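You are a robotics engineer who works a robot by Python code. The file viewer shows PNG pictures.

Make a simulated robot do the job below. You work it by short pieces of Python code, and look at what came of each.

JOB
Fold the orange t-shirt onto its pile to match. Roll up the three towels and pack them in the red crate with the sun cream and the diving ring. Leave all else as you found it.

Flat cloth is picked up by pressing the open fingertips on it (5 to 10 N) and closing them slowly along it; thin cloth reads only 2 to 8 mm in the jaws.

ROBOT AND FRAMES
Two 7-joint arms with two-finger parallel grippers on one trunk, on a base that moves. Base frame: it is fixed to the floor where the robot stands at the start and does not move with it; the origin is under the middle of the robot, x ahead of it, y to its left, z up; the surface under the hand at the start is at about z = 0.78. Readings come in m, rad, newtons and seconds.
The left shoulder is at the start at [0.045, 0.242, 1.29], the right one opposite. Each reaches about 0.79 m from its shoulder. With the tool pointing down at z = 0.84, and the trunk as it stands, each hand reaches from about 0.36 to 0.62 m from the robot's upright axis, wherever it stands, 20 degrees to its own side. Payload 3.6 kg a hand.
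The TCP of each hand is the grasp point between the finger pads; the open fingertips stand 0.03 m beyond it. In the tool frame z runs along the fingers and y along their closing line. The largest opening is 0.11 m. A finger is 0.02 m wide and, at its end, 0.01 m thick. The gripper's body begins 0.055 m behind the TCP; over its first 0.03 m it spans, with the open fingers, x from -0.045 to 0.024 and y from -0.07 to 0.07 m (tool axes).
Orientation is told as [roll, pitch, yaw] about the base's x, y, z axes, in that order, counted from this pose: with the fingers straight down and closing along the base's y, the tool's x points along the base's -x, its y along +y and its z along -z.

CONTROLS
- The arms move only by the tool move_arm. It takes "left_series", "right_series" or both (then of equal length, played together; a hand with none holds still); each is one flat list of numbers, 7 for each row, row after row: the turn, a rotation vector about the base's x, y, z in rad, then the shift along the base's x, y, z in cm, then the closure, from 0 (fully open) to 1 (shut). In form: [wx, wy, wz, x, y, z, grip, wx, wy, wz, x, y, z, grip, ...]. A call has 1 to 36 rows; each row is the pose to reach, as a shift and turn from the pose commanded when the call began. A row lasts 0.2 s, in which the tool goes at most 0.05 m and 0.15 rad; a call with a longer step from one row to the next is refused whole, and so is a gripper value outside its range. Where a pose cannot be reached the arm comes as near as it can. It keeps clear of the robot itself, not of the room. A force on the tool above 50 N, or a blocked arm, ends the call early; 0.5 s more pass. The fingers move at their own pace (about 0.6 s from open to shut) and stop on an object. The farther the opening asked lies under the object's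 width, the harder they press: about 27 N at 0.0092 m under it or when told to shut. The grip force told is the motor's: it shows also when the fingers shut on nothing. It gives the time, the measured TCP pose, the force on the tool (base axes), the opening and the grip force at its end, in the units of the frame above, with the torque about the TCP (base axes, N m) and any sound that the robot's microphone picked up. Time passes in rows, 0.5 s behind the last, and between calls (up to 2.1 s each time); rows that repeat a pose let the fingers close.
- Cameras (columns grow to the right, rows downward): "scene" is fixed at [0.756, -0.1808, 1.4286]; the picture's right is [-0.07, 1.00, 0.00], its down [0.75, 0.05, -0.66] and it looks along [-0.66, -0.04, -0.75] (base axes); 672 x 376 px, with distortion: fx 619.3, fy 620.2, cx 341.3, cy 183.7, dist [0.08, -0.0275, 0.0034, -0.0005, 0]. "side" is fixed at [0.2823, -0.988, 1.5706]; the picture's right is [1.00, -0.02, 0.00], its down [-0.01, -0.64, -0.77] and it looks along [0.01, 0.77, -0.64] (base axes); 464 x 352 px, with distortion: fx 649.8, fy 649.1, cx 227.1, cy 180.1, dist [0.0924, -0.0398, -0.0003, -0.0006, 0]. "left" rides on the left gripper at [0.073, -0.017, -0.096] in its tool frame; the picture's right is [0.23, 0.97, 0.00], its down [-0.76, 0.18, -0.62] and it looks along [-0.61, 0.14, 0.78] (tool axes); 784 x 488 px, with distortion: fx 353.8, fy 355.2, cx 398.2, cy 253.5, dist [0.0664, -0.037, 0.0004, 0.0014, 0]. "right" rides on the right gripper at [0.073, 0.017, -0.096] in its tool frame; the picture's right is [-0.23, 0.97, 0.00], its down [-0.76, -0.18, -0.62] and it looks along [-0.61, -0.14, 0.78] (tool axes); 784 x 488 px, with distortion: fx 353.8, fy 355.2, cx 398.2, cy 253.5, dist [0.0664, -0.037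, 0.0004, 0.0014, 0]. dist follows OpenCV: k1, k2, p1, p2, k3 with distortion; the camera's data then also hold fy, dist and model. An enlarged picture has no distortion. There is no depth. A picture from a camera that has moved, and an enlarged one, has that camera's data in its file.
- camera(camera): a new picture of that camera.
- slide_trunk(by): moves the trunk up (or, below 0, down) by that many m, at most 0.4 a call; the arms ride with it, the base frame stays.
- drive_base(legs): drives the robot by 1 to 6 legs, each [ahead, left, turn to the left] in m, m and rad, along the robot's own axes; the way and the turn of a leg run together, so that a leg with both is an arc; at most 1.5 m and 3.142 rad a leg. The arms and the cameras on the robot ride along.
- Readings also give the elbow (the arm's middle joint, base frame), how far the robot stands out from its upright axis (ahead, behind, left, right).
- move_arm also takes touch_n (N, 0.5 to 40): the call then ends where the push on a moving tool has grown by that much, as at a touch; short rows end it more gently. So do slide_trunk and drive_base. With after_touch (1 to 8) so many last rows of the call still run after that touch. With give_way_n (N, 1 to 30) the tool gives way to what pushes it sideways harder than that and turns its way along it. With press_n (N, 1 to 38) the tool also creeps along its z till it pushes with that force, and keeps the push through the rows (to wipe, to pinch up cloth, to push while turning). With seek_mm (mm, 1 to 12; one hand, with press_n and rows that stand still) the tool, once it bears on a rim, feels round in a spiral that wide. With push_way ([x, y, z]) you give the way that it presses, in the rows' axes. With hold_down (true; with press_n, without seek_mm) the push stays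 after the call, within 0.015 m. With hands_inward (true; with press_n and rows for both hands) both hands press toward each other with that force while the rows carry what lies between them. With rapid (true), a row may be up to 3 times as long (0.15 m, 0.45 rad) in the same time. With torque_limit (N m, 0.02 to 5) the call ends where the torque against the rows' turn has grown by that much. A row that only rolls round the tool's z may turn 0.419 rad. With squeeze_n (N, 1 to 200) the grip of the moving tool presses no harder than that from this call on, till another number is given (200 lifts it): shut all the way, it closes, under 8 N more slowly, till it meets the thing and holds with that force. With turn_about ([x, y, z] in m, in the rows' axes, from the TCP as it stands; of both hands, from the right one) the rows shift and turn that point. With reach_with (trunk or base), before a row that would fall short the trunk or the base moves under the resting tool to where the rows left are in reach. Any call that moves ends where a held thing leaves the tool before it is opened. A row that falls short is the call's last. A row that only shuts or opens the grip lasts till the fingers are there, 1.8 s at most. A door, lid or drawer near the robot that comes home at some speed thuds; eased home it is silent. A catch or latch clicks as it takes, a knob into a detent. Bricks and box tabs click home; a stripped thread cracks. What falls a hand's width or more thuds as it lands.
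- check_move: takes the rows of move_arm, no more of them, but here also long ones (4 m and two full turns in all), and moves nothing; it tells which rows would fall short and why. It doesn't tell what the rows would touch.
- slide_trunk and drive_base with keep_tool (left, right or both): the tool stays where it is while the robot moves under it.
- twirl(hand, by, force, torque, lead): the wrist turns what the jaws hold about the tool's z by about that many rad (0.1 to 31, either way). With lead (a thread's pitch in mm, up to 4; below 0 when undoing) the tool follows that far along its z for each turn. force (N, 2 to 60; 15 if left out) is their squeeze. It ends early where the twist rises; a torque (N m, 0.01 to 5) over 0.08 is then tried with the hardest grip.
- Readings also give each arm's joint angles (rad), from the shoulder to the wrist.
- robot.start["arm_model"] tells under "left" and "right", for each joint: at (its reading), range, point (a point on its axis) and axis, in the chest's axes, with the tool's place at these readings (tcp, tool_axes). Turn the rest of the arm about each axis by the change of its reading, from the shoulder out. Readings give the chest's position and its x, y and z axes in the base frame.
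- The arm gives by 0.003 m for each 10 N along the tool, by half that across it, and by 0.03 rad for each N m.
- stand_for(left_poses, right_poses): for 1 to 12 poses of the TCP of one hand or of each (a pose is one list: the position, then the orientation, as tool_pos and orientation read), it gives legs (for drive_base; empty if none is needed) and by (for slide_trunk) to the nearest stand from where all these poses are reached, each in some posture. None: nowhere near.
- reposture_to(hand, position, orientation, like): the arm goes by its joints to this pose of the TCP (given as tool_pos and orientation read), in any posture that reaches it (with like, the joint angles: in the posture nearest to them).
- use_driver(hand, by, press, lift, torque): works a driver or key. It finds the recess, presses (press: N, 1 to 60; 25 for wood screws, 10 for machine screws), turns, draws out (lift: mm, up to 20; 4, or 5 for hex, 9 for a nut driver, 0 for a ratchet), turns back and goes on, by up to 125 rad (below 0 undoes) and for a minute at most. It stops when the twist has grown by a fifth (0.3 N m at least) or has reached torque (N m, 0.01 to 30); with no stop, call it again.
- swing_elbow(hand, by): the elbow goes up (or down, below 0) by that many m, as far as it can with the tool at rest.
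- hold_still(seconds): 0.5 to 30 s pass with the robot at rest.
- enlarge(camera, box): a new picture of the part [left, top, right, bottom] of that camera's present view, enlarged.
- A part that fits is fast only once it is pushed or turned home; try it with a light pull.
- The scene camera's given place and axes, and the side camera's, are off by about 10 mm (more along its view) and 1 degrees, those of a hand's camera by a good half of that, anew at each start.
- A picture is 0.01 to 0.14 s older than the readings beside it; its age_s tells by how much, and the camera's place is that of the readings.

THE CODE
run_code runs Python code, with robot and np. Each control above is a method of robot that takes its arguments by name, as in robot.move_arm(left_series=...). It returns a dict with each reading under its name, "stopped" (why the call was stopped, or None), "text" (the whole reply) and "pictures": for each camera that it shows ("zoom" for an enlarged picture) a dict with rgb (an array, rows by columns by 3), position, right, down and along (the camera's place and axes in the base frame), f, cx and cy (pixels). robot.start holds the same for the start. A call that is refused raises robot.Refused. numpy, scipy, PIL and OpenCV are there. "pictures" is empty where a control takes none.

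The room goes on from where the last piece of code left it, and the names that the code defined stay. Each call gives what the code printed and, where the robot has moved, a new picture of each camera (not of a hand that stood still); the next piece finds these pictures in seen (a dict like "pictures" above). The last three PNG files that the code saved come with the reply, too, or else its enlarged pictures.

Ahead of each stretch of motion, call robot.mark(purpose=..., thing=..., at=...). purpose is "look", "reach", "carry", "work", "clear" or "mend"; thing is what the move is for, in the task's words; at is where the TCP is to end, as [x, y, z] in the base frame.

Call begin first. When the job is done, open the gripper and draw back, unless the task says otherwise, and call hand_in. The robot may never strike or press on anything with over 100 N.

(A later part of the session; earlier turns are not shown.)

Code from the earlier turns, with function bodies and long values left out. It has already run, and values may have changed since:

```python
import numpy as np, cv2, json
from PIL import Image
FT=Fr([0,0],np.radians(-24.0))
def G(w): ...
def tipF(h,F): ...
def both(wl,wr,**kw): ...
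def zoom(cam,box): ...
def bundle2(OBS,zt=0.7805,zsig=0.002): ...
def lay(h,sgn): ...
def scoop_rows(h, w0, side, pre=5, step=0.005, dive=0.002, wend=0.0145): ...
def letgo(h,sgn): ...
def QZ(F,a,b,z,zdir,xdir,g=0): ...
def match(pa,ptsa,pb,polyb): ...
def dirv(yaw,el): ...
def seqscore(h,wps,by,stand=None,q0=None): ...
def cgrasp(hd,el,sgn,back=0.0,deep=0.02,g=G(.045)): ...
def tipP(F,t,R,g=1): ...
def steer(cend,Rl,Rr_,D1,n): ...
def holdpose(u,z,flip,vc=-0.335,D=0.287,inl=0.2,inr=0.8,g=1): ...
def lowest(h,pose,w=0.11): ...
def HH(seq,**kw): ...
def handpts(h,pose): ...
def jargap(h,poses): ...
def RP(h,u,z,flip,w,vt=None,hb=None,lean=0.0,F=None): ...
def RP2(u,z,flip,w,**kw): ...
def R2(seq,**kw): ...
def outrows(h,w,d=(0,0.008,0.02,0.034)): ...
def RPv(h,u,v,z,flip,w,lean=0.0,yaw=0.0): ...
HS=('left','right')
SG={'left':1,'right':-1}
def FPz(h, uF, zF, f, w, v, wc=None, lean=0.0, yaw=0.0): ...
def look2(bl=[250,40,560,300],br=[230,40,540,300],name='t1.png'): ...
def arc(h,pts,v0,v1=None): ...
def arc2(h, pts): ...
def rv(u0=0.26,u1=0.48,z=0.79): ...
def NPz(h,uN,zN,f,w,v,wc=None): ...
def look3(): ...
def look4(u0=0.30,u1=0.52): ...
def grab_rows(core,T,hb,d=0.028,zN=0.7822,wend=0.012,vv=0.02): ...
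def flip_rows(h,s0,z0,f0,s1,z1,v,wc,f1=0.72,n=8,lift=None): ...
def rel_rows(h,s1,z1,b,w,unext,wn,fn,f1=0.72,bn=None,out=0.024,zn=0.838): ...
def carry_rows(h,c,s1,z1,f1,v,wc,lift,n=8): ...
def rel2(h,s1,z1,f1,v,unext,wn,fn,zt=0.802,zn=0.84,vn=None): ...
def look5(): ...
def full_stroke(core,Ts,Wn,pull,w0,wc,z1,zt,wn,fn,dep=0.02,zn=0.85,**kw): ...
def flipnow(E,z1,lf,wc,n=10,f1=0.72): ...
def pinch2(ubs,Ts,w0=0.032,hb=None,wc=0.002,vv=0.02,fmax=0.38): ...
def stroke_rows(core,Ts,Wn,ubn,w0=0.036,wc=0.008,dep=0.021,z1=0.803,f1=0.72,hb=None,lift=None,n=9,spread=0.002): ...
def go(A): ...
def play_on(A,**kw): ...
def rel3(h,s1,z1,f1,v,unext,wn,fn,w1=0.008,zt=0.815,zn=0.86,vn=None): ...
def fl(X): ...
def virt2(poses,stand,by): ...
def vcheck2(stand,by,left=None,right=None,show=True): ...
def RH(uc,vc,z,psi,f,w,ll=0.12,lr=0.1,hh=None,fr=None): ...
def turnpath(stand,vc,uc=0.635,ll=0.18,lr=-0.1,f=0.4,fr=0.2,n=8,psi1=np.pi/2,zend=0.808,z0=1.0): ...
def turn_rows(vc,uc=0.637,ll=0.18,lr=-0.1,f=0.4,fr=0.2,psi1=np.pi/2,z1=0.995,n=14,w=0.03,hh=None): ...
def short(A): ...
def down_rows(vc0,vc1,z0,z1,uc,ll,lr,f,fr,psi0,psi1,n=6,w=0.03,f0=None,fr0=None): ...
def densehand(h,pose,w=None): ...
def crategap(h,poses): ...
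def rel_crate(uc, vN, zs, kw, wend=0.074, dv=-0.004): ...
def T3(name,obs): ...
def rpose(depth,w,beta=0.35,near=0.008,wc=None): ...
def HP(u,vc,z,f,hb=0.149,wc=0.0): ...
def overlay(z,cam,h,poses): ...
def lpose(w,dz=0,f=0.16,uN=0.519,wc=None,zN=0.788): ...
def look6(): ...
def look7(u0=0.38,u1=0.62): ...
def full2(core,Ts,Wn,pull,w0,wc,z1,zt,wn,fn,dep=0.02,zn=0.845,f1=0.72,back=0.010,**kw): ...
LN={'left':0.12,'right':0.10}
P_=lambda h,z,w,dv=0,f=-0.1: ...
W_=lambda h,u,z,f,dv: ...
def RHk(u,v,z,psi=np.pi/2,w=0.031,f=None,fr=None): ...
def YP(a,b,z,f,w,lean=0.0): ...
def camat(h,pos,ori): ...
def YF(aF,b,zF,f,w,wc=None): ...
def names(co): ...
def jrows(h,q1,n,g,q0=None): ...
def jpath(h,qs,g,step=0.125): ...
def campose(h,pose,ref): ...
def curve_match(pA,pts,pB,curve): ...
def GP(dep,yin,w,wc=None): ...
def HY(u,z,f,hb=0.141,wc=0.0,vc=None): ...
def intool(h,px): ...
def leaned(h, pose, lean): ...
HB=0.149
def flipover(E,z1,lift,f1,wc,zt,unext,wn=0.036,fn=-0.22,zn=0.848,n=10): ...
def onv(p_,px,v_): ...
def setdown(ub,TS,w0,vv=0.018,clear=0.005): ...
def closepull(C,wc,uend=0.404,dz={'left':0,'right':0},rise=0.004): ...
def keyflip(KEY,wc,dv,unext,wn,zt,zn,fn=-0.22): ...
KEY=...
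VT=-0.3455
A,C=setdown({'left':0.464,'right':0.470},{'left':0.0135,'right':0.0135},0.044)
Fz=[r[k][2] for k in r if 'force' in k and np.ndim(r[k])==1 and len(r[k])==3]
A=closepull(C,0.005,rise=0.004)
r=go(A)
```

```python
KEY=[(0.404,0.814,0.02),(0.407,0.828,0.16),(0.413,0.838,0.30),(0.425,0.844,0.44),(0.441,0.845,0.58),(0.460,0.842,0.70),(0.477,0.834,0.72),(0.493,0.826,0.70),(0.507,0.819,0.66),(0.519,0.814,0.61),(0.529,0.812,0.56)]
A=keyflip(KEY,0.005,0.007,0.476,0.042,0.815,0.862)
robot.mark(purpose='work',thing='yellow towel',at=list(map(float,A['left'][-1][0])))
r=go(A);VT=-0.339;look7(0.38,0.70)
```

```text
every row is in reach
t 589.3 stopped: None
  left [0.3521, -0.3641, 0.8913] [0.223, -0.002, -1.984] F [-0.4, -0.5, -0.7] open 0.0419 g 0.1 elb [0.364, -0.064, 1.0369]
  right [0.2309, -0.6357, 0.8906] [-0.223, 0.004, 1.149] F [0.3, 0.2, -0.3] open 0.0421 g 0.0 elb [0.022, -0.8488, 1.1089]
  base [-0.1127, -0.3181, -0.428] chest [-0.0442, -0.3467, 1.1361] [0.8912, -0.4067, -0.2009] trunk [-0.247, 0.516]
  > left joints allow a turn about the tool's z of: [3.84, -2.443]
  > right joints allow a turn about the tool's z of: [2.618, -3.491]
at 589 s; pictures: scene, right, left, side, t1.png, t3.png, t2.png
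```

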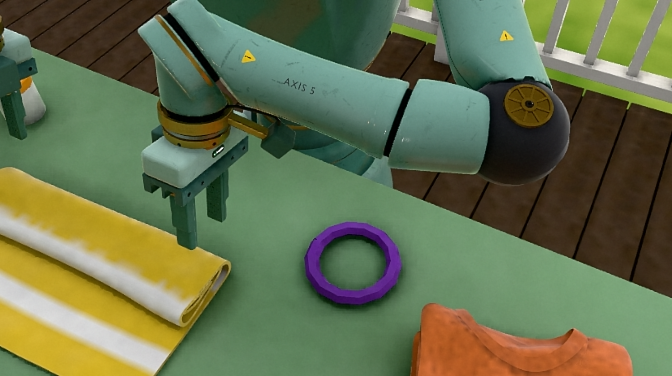

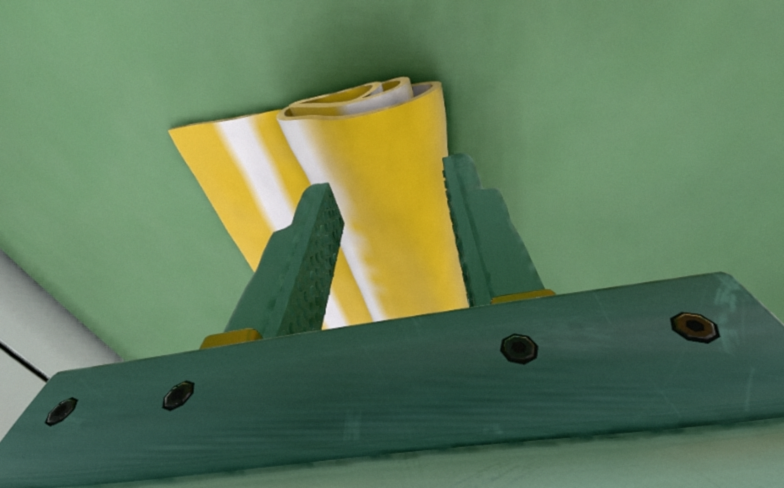

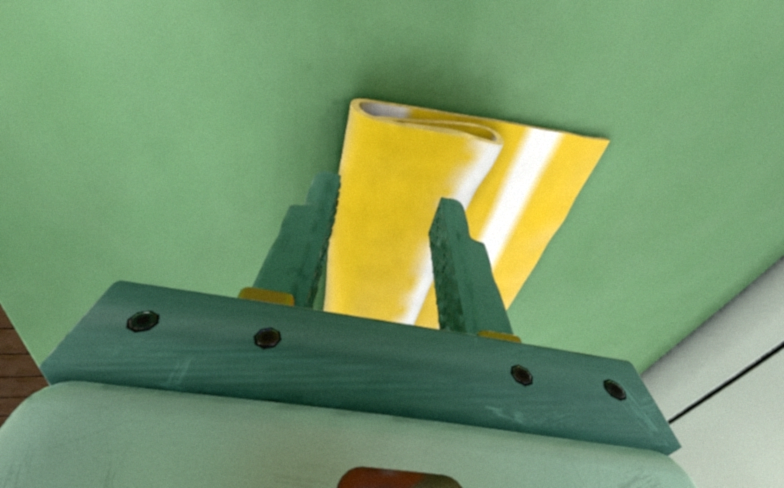

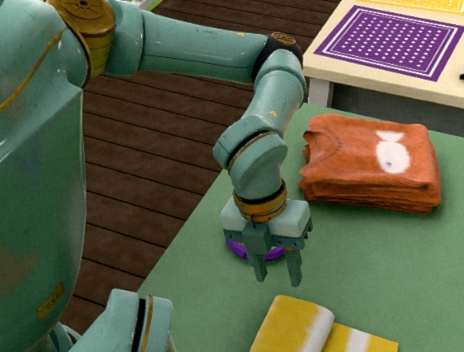

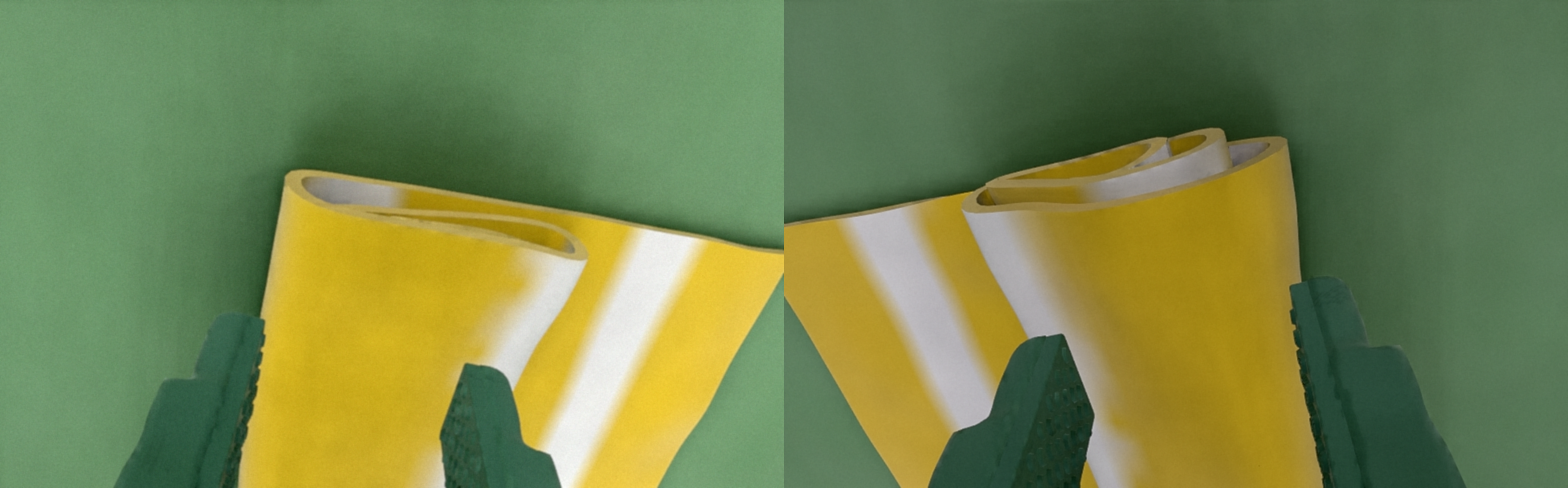

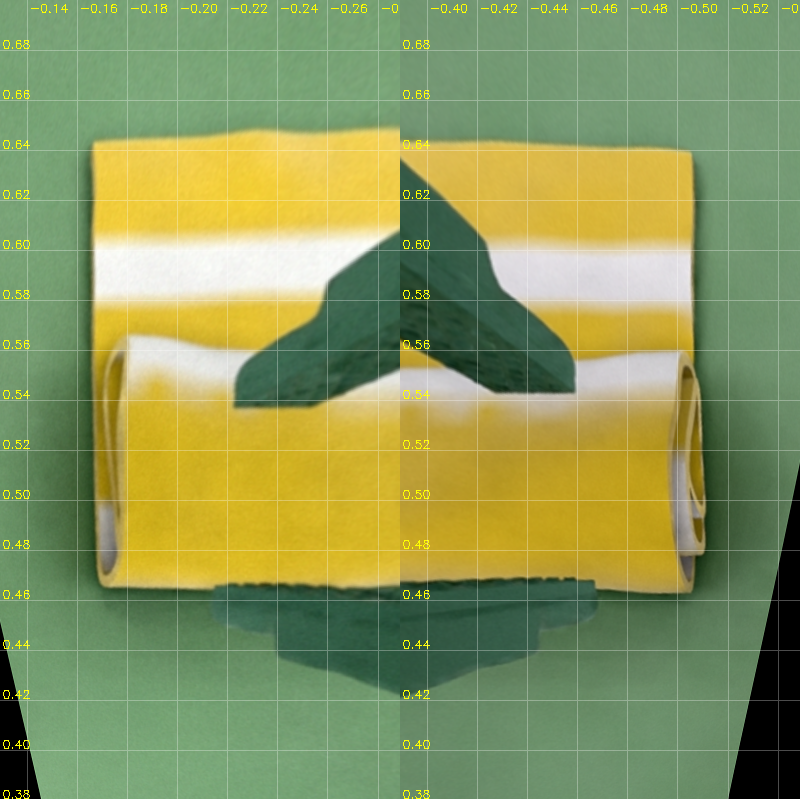

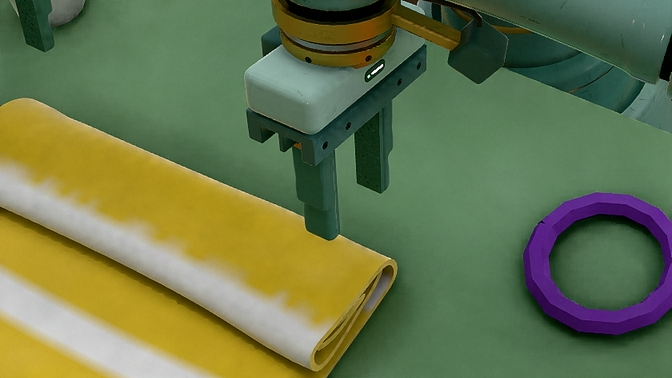

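```python
VT=-0.338
A,C=setdown({'left':0.465,'right':0.463},{'left':0.0145,'right':0.015},0.047)
robot.mark(purpose='work',thing='yellow towel',at=list(map(float,RPv('left',0.535,VT+HB,0.814,0.52,0)[0])))
r=go(A)
Fz=[r[h+'_contact_force'][2] for h in HS];print(Fz)
if min(Fz)>1.8 and max(Fz)<12:
    A=closepull(C,0.006,uend=0.402,rise=0.005);print(jargap('right',A['right']))
    r=go(A);look6();rv(0.36,0.62,z=0.797)
```

```text
every row is in reach
t 590.8 stopped: None
  left [0.3565, -0.3651, 0.8191] [0.274, 0.002, -1.993] F [0.0, 0.4, 4.4] open 0.0482 g 0.7 elb [0.34, -0.057, 0.985]
  right [0.2325, -0.6373, 0.8193] [-0.286, 0.002, 1.152] F [-0.8, -0.3, 5.3] open 0.0464 g 0.5 elb [0.0169, -0.8439, 1.0609]
  base [-0.1128, -0.318, -0.428] chest [-0.0454, -0.3462, 1.1363] [0.8915, -0.4068, -0.1993] trunk [-0.247, 0.516]
  > left joints allow a turn about the tool's z of: [3.316, -2.618]
  > right joints allow a turn about the tool's z of: [2.618, -3.491]
[4.4, 5.3]
0.042
every row is in reach
t 593.2 stopped: None
  left [0.2872, -0.3341, 0.8306] [0.122, -0.002, -1.992] F [0.2, -1.0, 0.5] open 0.0106 g 13.6 elb [0.343, -0.0461, 0.9979]
  right [0.165, -0.608, 0.831] [-0.12, -0.004, 1.153] F [0.2, 0.7, 0.6] open 0.0123 g 16.2 elb [0.01, -0.85, 1.0711]
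  base [-0.1127, -0.318, -0.428] chest [-0.0446, -0.3467, 1.1359] [0.8913, -0.4067, -0.2005] trunk [-0.247, 0.516]
  > left joints allow a turn about the tool's z of: [3.665, -2.269]
  > right joints allow a turn about the tool's z of: [2.443, -3.491]
at 593 s; pictures: scene, right, left, side, t1.png, t2.png, t3.png
```

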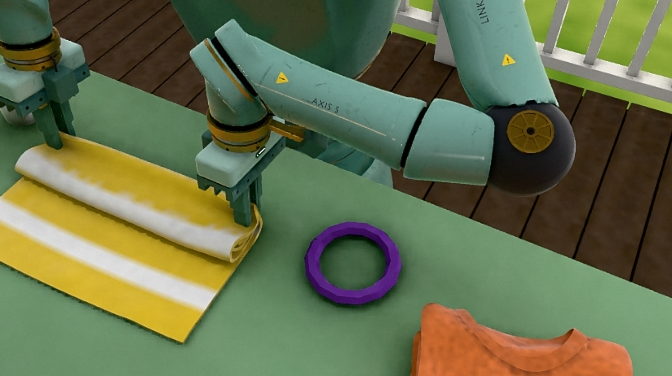

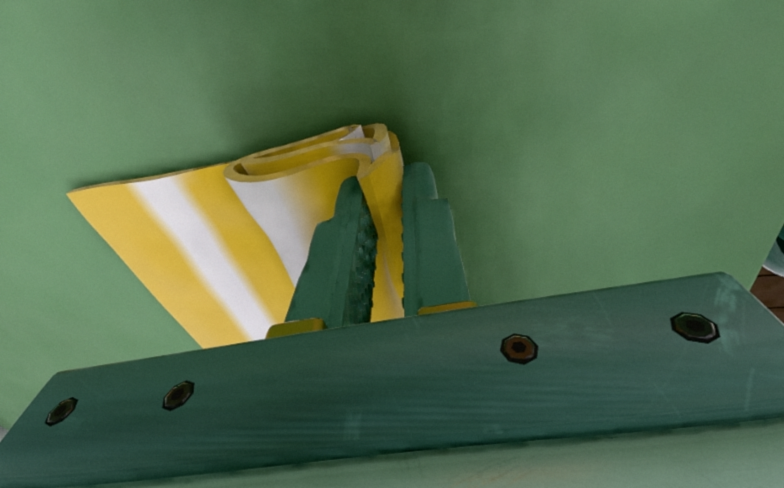

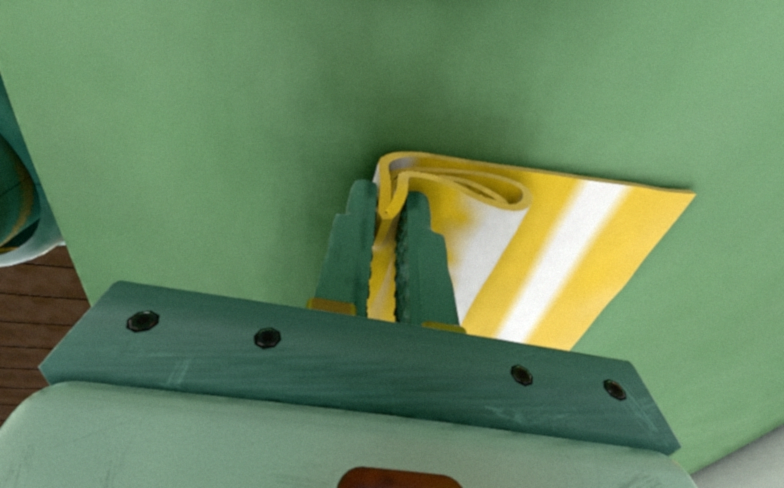

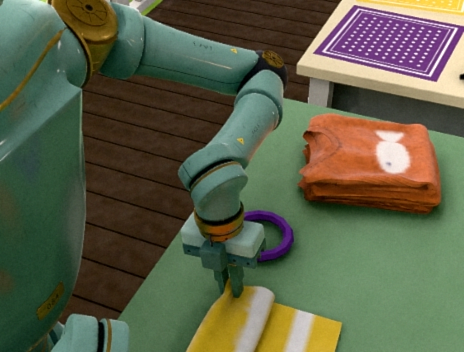

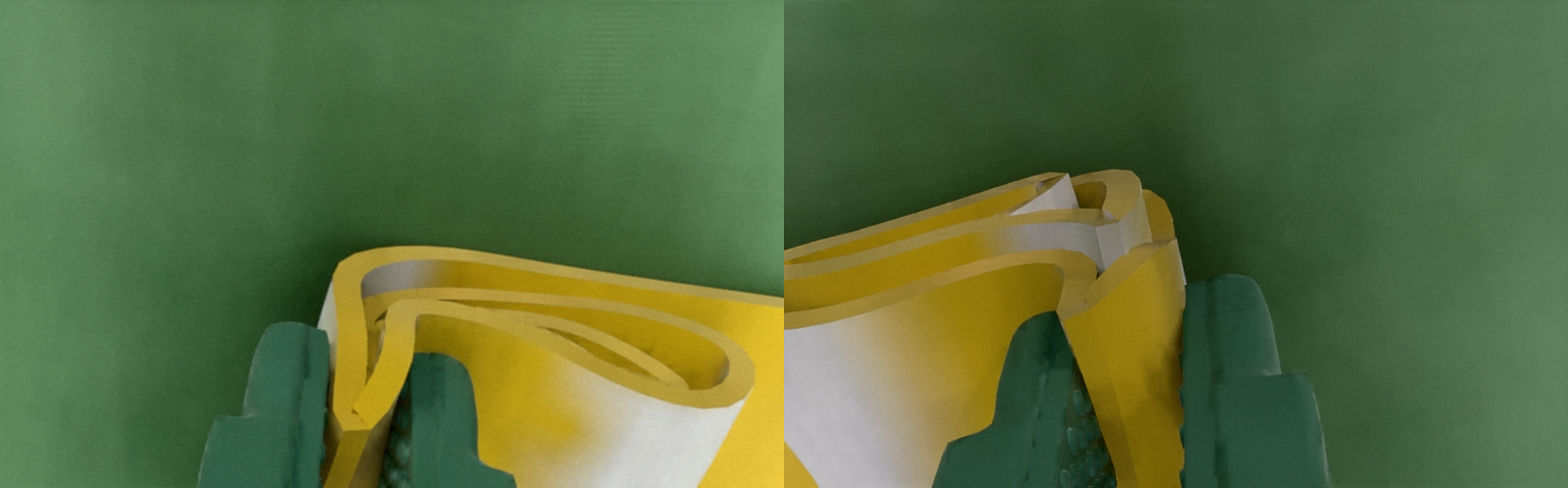

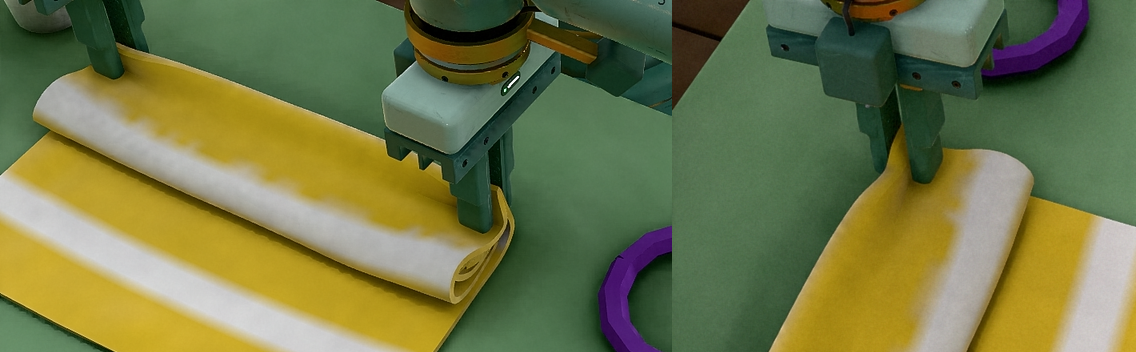

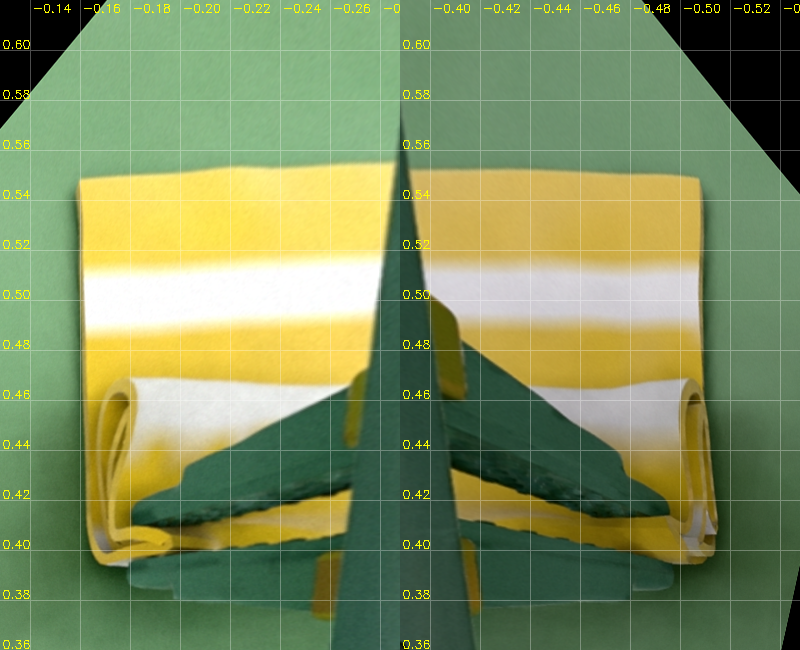

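```python
KEY=[(0.402,0.816,0.02),(0.405,0.830,0.16),(0.412,0.841,0.30),(0.424,0.847,0.44),(0.441,0.849,0.58),(0.461,0.846,0.70),(0.479,0.838,0.72),(0.496,0.830,0.70),(0.511,0.823,0.65),(0.524,0.818,0.59),(0.535,0.816,0.53)]
A=keyflip(KEY,0.006,0.005,0.512,0.045,0.819,0.868);VT=-0.333
for h in HS:
    A[h]=A[h][:len(KEY)+4]+[RPv(h,0.546,VT+SG[h]*(HB-0.003),0.853,0.02,0.04,0.02),RPv(h,0.533,VT+SG[h]*(HB-0.02),0.868,-0.05,0.07,0.06),RPv(h,0.515,VT+SG[h]*0.113,0.872,-0.1,0.10,LN[h])]
robot.mark(purpose='work',thing='yellow towel',at=list(map(float,A['left'][-1][0])))
r=go(A);look2([200,0,600,250],[190,0,590,250]);rv(0.42,0.64,z=0.80)
a=zoom('scene',[0,130,320,370]);Image.fromarray(a['rgb']).save('t2.png')
```

```text
every row is in reach
t 597.3 stopped: None
  left [0.3797, -0.4058, 0.9008] [0.099, -0.115, -2.003] F [0.1, -0.7, -0.1] open 0.0998 g 0.1 elb [0.3669, -0.0931, 1.0329]
  right [0.2856, -0.6182, 0.9015] [-0.101, -0.098, 1.159] F [-0.5, 0.5, -0.4] open 0.0995 g 0.0 elb [0.0499, -0.8249, 1.0711]
  base [-0.1127, -0.318, -0.428] chest [-0.0449, -0.3464, 1.1376] [0.8915, -0.4068, -0.1991] trunk [-0.247, 0.516]
  > left joints allow a turn about the tool's z of: [3.665, -2.793]
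  > right joints allow a turn about the tool's z of: [2.793, -3.665]
at 597 s; pictures: scene, right, left, side, t1.png, t3.png, t2.png
```

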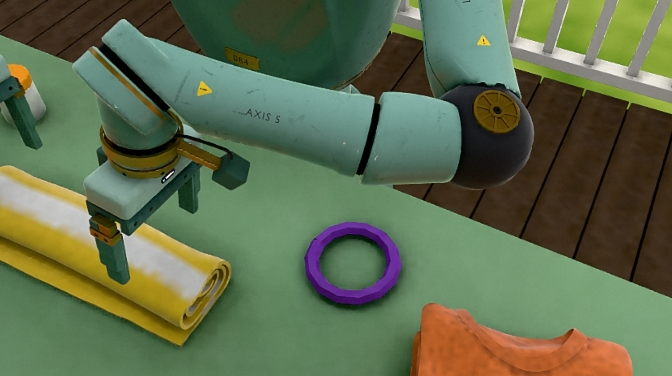

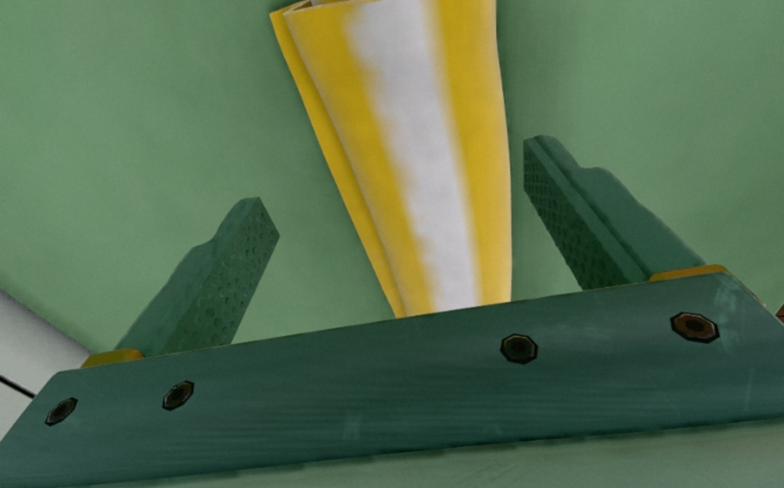

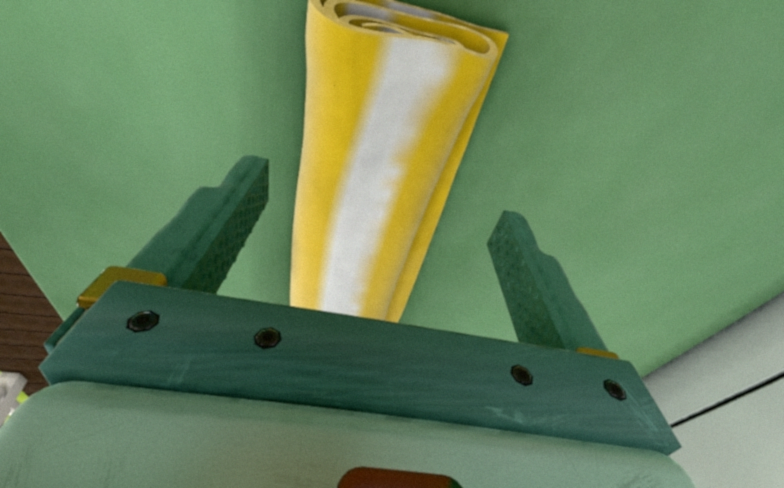

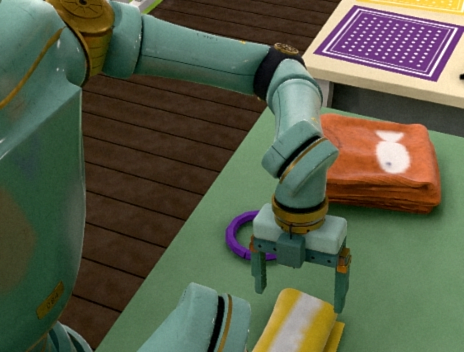

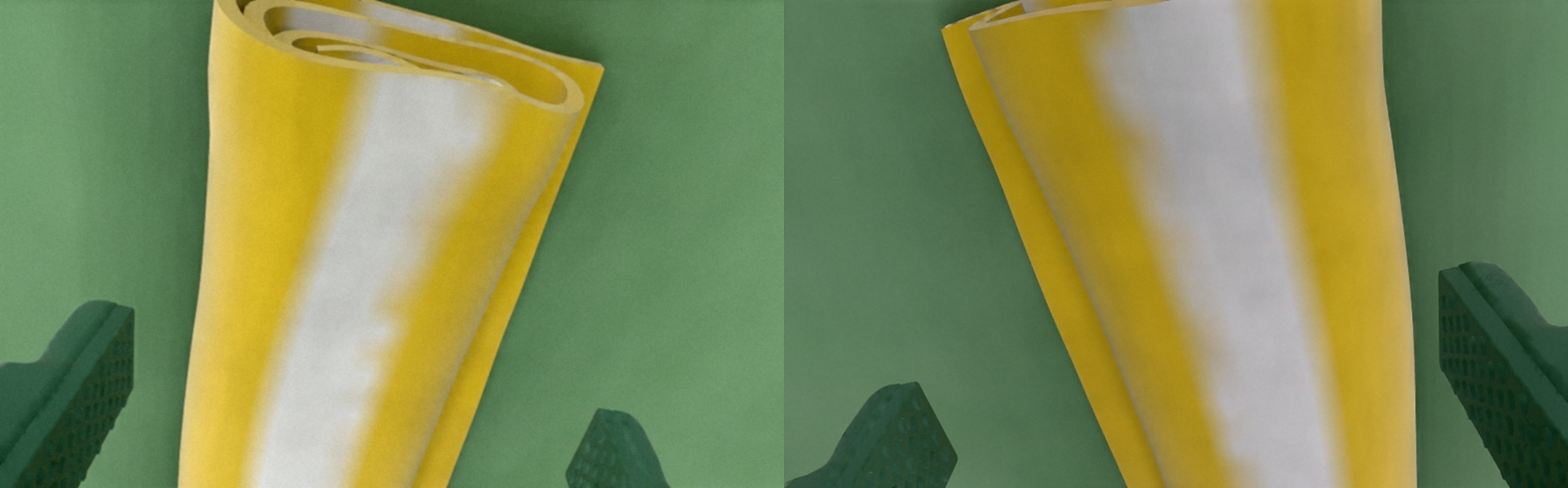

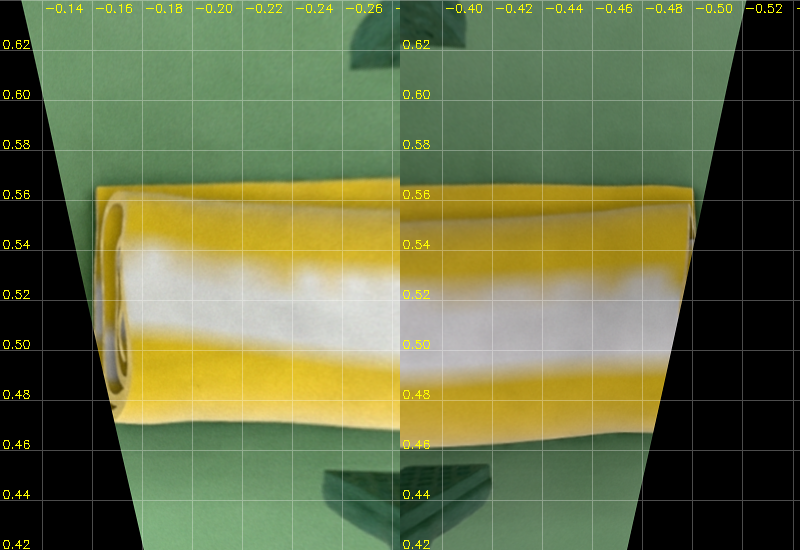

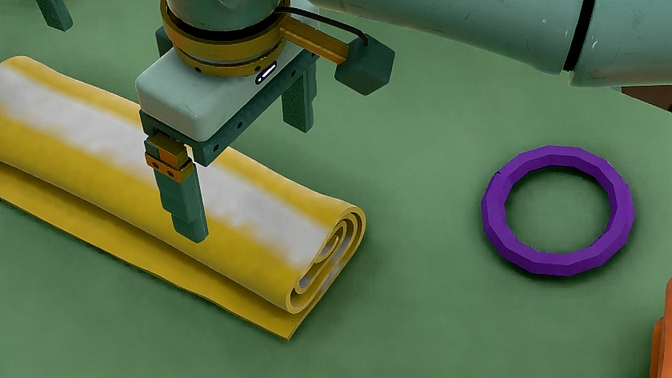

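```python
def yplan(kw_,uc=0.644):
    Pp=[(-1.005,0.935),(-1.025,0.92),(-1.047,0.912),(-1.068,0.90),(-1.085,0.88),(-1.098,0.858),(-1.108,0.838),(-1.114,0.822),(-1.117,0.810)]
    return [RH(uc,v_,z_,np.pi/2,kw_['f'],0.031,kw_['ll'],kw_['lr'],fr=kw_['fr']) for v_,z_ in Pp]
for f_ in(0.4,0.25,0.15):
    kw_=dict(ll=0.17,lr=-0.15,f=f_,fr=0.12);ex=yplan(kw_)
    print('f',f_,[[crategap(h,[e_[i]]) for e_ in ex] for i,h in enumerate(HS)])
    for st in[(0.03,-0.92,0),(0.03,-0.86,0)]:
        L,R_=turnpath(st,-0.995,uc=0.636,psi1=1.45,zend=0.95,**kw_)
        vcheck2(st,-0.222,L+[e_[0] for e_ in ex],R_+[e_[1] for e_ in ex])
```

```text
f 0.4 [[0.05, 0.027, 0.013, 0.013, 0.013, 0.016, 0.001, 0.0, 0.0], [0.048, 0.032, 0.02, 0.014, 0.02, 0.029, 0.019, 0.005, 0.006]]
[ 0.03 -0.92  0.  ] -0.222 right hand would fall short: row 7, 8, 9 (row 7: the arm is stretched; short by 0.008 m and 0.087 rad)
[ 0.03 -0.86  0.  ] -0.222 every row is in reach
f 0.25 [[0.05, 0.029, 0.017, 0.013, 0.016, 0.023, 0.011, 0.0, 0.0], [0.048, 0.032, 0.02, 0.014, 0.02, 0.029, 0.019, 0.005, 0.006]]
[ 0.03 -0.92  0.  ] -0.222 right hand would fall short: row 7, 8, 9 (row 7: the arm is stretched; short by 0.008 m and 0.087 rad)
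[ 0.03 -0.86  0.  ] -0.222 left hand would fall short: row 19, 20 (row 19: joint 2 at its end (1 is at the shoulder); short by 0.018 m and 0.0 rad)
f 0.15 [[0.049, 0.031, 0.019, 0.013, 0.019, 0.027, 0.019, 0.004, 0.004], [0.048, 0.032, 0.02, 0.014, 0.02, 0.029, 0.019, 0.005, 0.006]]
[ 0.03 -0.92  0.  ] -0.222 right hand would fall short: row 7, 8, 9 (row 7: the arm is stretched; short by 0.008 m and 0.087 rad)
[ 0.03 -0.86  0.  ] -0.222 left hand would fall short: row 12, 14, 15, 16, 17, 18, 19, 20 (row 12: the arm would meet the other arm; short by 0.004 m and 0.017 rad)
at 597 s; pictures: scene, side
```

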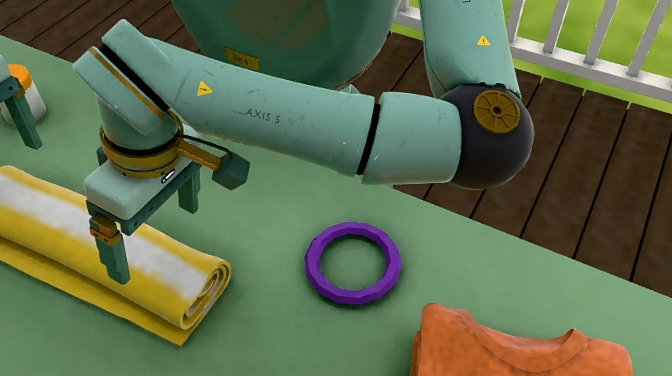

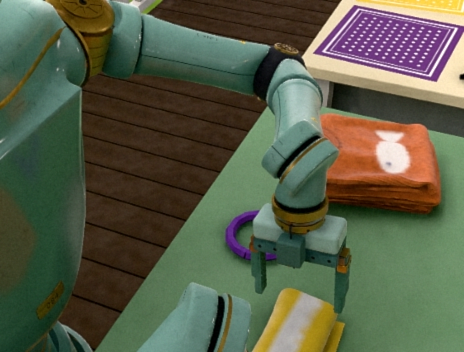

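```python
def yplan(kw_,uc=0.643):
    Pp=[(-1.005,0.932,0.625,1.36,1),(-1.028,0.92,0.63,1.43,1),(-1.05,0.911,0.635,1.5,0.9),(-1.071,0.899,0.639,1.55,0.7),(-1.089,0.88,uc,1.57,0.5),(-1.103,0.859,uc,1.57,0.3),(-1.114,0.84,uc,1.57,0.15),(-1.122,0.825,uc,1.57,0.05),(-1.126,0.815,uc,1.57,0)]
    return [RH(u_,v_,z_,ps_,kw_['f']+(kw_['f0']-kw_['f'])*k_,0.031,kw_['ll'],kw_['lr'],fr=kw_['fr']+(0.14-kw_['fr'])*k_) for v_,z_,u_,ps_,k_ in Pp]
def yrel(kw_,uc=0.643):
    out=[]
    for w_,z_ in[(0.045,0.815),(0.062,0.818),(0.078,0.824),(0.084,0.845),(0.084,0.875),(0.084,0.905)]:
        out.append(RH(uc,-1.1425+w_/2,z_,np.pi/2,kw_['f']*(0.6 if z_<0.83 else 0.8),w_,kw_['ll'],kw_['lr'],fr=kw_['fr']*0.6))
    return out
for f_,fr_,ll_,lr_ in[(0.12,0.03,0.2,-0.15),(0.12,0.03,0.2,-0.08),(0.05,0.0,0.22,-0.1),(0.18,0.05,0.2,-0.15)]:
    kw_=dict(ll=ll_,lr=lr_,f=f_,fr=fr_,f0=0.3);ex=yplan(kw_)+yrel(kw_)
    print('f',f_,fr_,ll_,lr_,[[crategap(h,[e_[i]]) for e_ in ex] for i,h in enumerate(HS)])
    for st,by in[((0.033,-0.94,0),-0.222),((0.033,-0.98,0),-0.24)]:
        L,R_=turnpath(st,-0.985,uc=0.618,psi1=1.28,zend=0.95,ll=ll_,lr=lr_,f=0.3,fr=0.14)
        vcheck2(st,by,L+[e_[0] for e_ in ex],R_+[e_[1] for e_ in ex])
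```

```text
f 0.12 0.03 0.2 -0.15 [[0.053, 0.035, 0.015, 0.013, 0.021, 0.031, 0.021, 0.013, 0.016, 0.014, 0.007, 0.01, 0.004, 0.007, 0.02], [0.043, 0.028, 0.019, 0.018, 0.024, 0.036, 0.029, 0.022, 0.023, 0.018, 0.012, 0.013, 0.008, 0.011, 0.023]]
[ 0.03 -0.94  0.  ] -0.222 every row is in reach
[ 0.03 -0.98  0.  ] -0.24 right hand would fall short: row 7, 8, 9, 10 (row 7: the arm is stretched; short by 0.005 m and 0.035 rad)
f 0.12 0.03 0.2 -0.08 [[0.053, 0.035, 0.015, 0.013, 0.021, 0.031, 0.021, 0.013, 0.016, 0.014, 0.007, 0.01, 0.004, 0.007, 0.02], [0.043, 0.029, 0.02, 0.018, 0.025, 0.036, 0.032, 0.025, 0.024, 0.019, 0.014, 0.013, 0.008, 0.011, 0.023]]
[ 0.03 -0.94  0.  ] -0.222 left hand would fall short: row 25, 26 (row 25: the arm would meet the other arm; short by 0.014 m and 0.0 rad) | right hand would fall short: row 7, 8, 9, 10 (row 7: the arm is stretched; short by 0.003 m and 0.017 rad)
[ 0.03 -0.98  0.  ] -0.24 left hand would fall short: row 25, 26 (row 25: the arm would meet the other arm; short by 0.011 m and 0.0 rad) | right hand would fall short: row 7, 8, 9, 10, 11, 12, 13 (row 7: the arm is stretched; short by 0.018 m and 0.157 rad)
f 0.05 0.0 0.22 -0.1 [[0.053, 0.035, 0.015, 0.013, 0.021, 0.033, 0.025, 0.02, 0.021, 0.017, 0.011, 0.013, 0.007, 0.009, 0.022], [0.043, 0.029, 0.02, 0.018, 0.025, 0.036, 0.034, 0.027, 0.026, 0.021, 0.015, 0.015, 0.009, 0.012, 0.024]]
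[ 0.03 -0.94  0.  ] -0.222 left hand would fall short: row 26 (row 26: the arm would meet the other arm; short by 0.005 m and 0.0 rad) | right hand would fall short: row 8, 9 (row 8: the arm is stretched; short by 0.013 m and 0.122 rad)
[ 0.03 -0.98  0.  ] -0.24 left hand would fall short: row 19, 20, 25, 26 (row 19: the arm would meet the other arm; short by 0.011 m and 0.017 rad) | right hand would fall short: row 7, 8, 9, 10, 11, 12 (row 7: the arm is stretched; short by 0.015 m and 0.122 rad)
f 0.18 0.05 0.2 -0.15 [[0.053, 0.035, 0.015, 0.013, 0.02, 0.03, 0.016, 0.008, 0.01, 0.011, 0.003, 0.007, 0.002, 0.006, 0.019], [0.043, 0.028, 0.019, 0.018, 0.024, 0.035, 0.027, 0.02, 0.021, 0.017, 0.01, 0.012, 0.007, 0.01, 0.022]]
[ 0.03 -0.94  0.  ] -0.222 every row is in reach
[ 0.03 -0.98  0.  ] -0.24 right hand would fall short: row 7, 8, 9, 10 (row 7: the arm is stretched; short by 0.005 m and 0.035 rad)
at 597 s; pictures: scene, side
```

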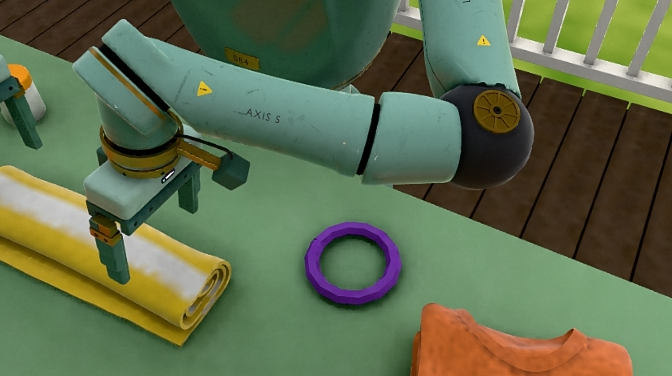

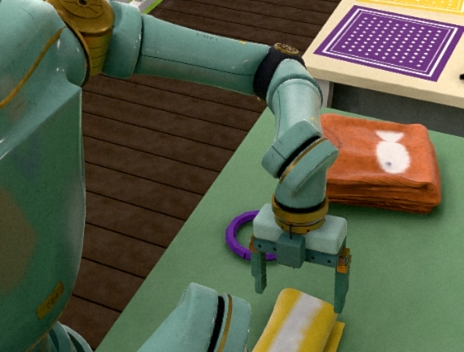

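```python
VB=-0.334;UB={'left':0.5145,'right':0.509}
A=both([P_('left',0.835,0.11),P_('left',0.793,0.11)],[P_('right',0.835,0.11),P_('right',0.793,0.11)],v=0.022)
for h in HS: A[h]+=[P_(h,z_,w_) for z_,w_ in[(0.792,0.09),(0.791,0.07),(0.790,0.052),(0.790,0.038),(0.790,0.028),(0.790,0.028)]]
robot.mark(purpose='reach',thing='yellow towel',at=list(map(float,A['left'][-1][0])))
r=go(A); look2([230,0,580,280],[210,0,560,280])
a=zoom('scene',[0,150,320,370]);Image.fromarray(a['rgb']).save('t2.png')
```

```text
every row is in reach
t 601.0 stopped: None
  left [0.3755, -0.4152, 0.8224] [0.096, -0.131, -2.002] F [-1.9, -2.7, 7.3] open 0.0323 g 12.6 elb [0.345, -0.0981, 0.9809]
  right [0.2822, -0.6089, 0.8201] [-0.103, -0.106, 1.164] F [0.8, 2.4, 1.8] open 0.0317 g 10.6 elb [0.0419, -0.8131, 1.0199]
  base [-0.1128, -0.318, -0.428] chest [-0.0456, -0.3462, 1.1371] [0.8917, -0.4069, -0.1984] trunk [-0.247, 0.516]
  > left joints allow a turn about the tool's z of: [3.142, -2.793]
  > right joints allow a turn about the tool's z of: [2.793, -3.142]
at 601 s; pictures: scene, right, left, side, t1.png, t2.png
```

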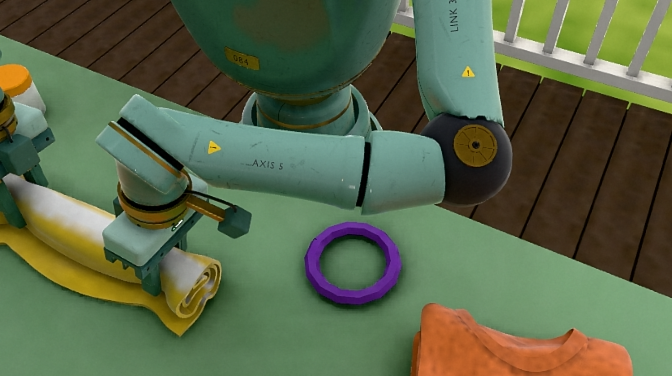

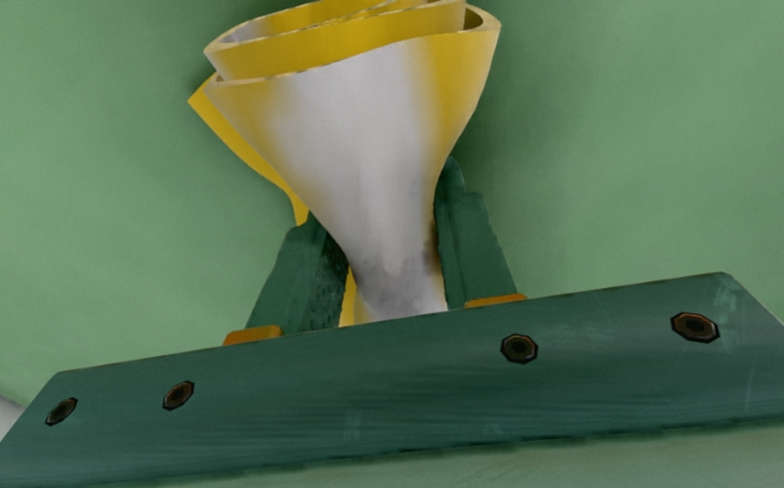

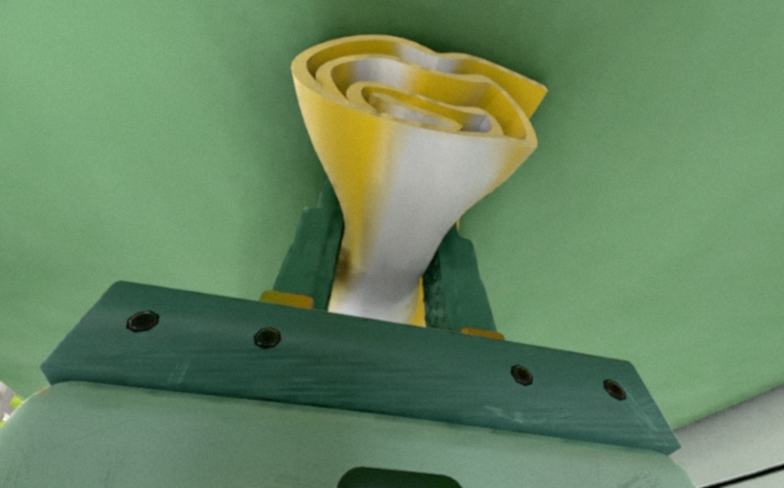

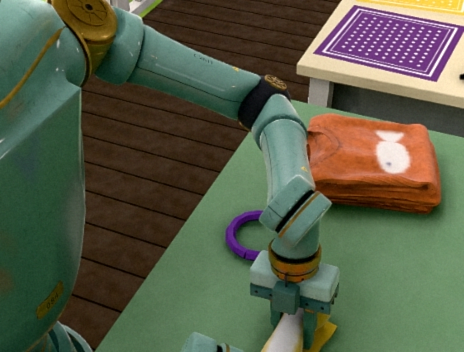

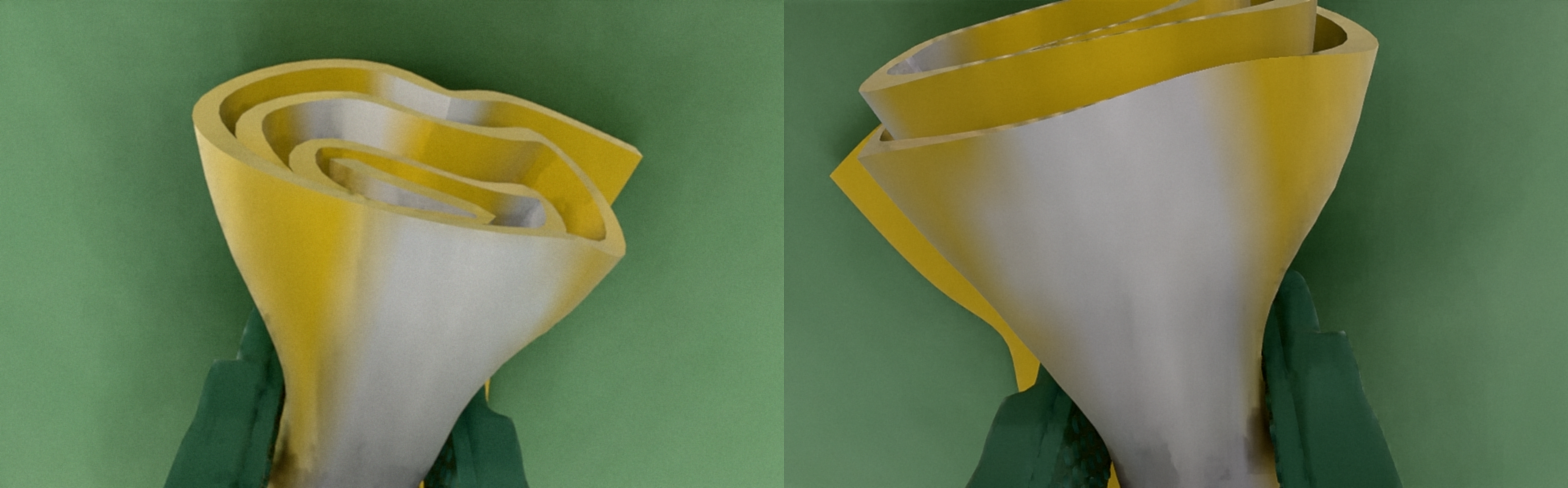

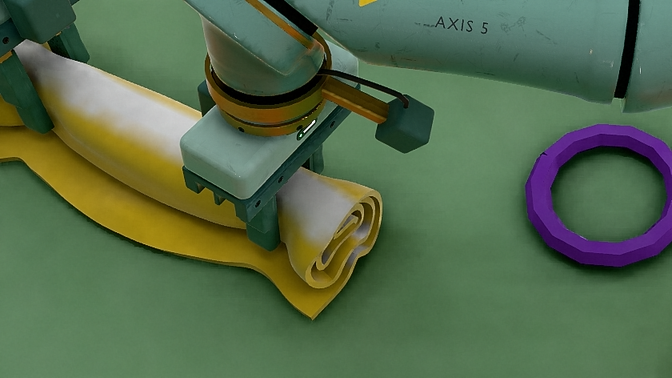

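```python
um=(UB['left']+UB['right'])/2
W_=lambda h,u,z,f,dv:RPv(h,u+(UB[h]-um),VB+SG[h]*(0.105+dv),z,f,0.028,LN[h])
A=both(*[[W_(h,um,0.802,-0.1,0.001),W_(h,um+0.002,0.85,-0.07,0.002),W_(h,0.545,1.06,0.05,0.002)] for h in HS],v=0.028)
robot.mark(purpose='carry',thing='yellow towel',at=list(map(float,A['left'][-1][0])))
r=go(A); look2([230,0,580,280],[210,0,560,280])
a=zoom('scene',[0,60,240,260]);Image.fromarray(a['rgb']).save('t2.png')
```

```text
every row is in reach
t 603.5 stopped: None
  left [0.4103, -0.4281, 1.0859] [-0.052, -0.115, -1.983] F [-2.6, -5.6, 0.2] open 0.0312 g 9.5 elb [0.383, -0.1421, 1.1761]
  right [0.3163, -0.6268, 1.0874] [0.054, -0.094, 1.145] F [1.8, 5.0, -1.2] open 0.0309 g 8.5 elb [0.08, -0.7969, 1.2032]
  base [-0.1128, -0.318, -0.428] chest [-0.0446, -0.3468, 1.1364] [0.8914, -0.4067, -0.2002] trunk [-0.247, 0.516]
  > left joints allow a turn about the tool's z of: [3.84, -3.316]
  > right joints allow a turn about the tool's z of: [3.142, -3.84]
at 604 s; pictures: scene, right, left, side, t1.png, t2.png
```

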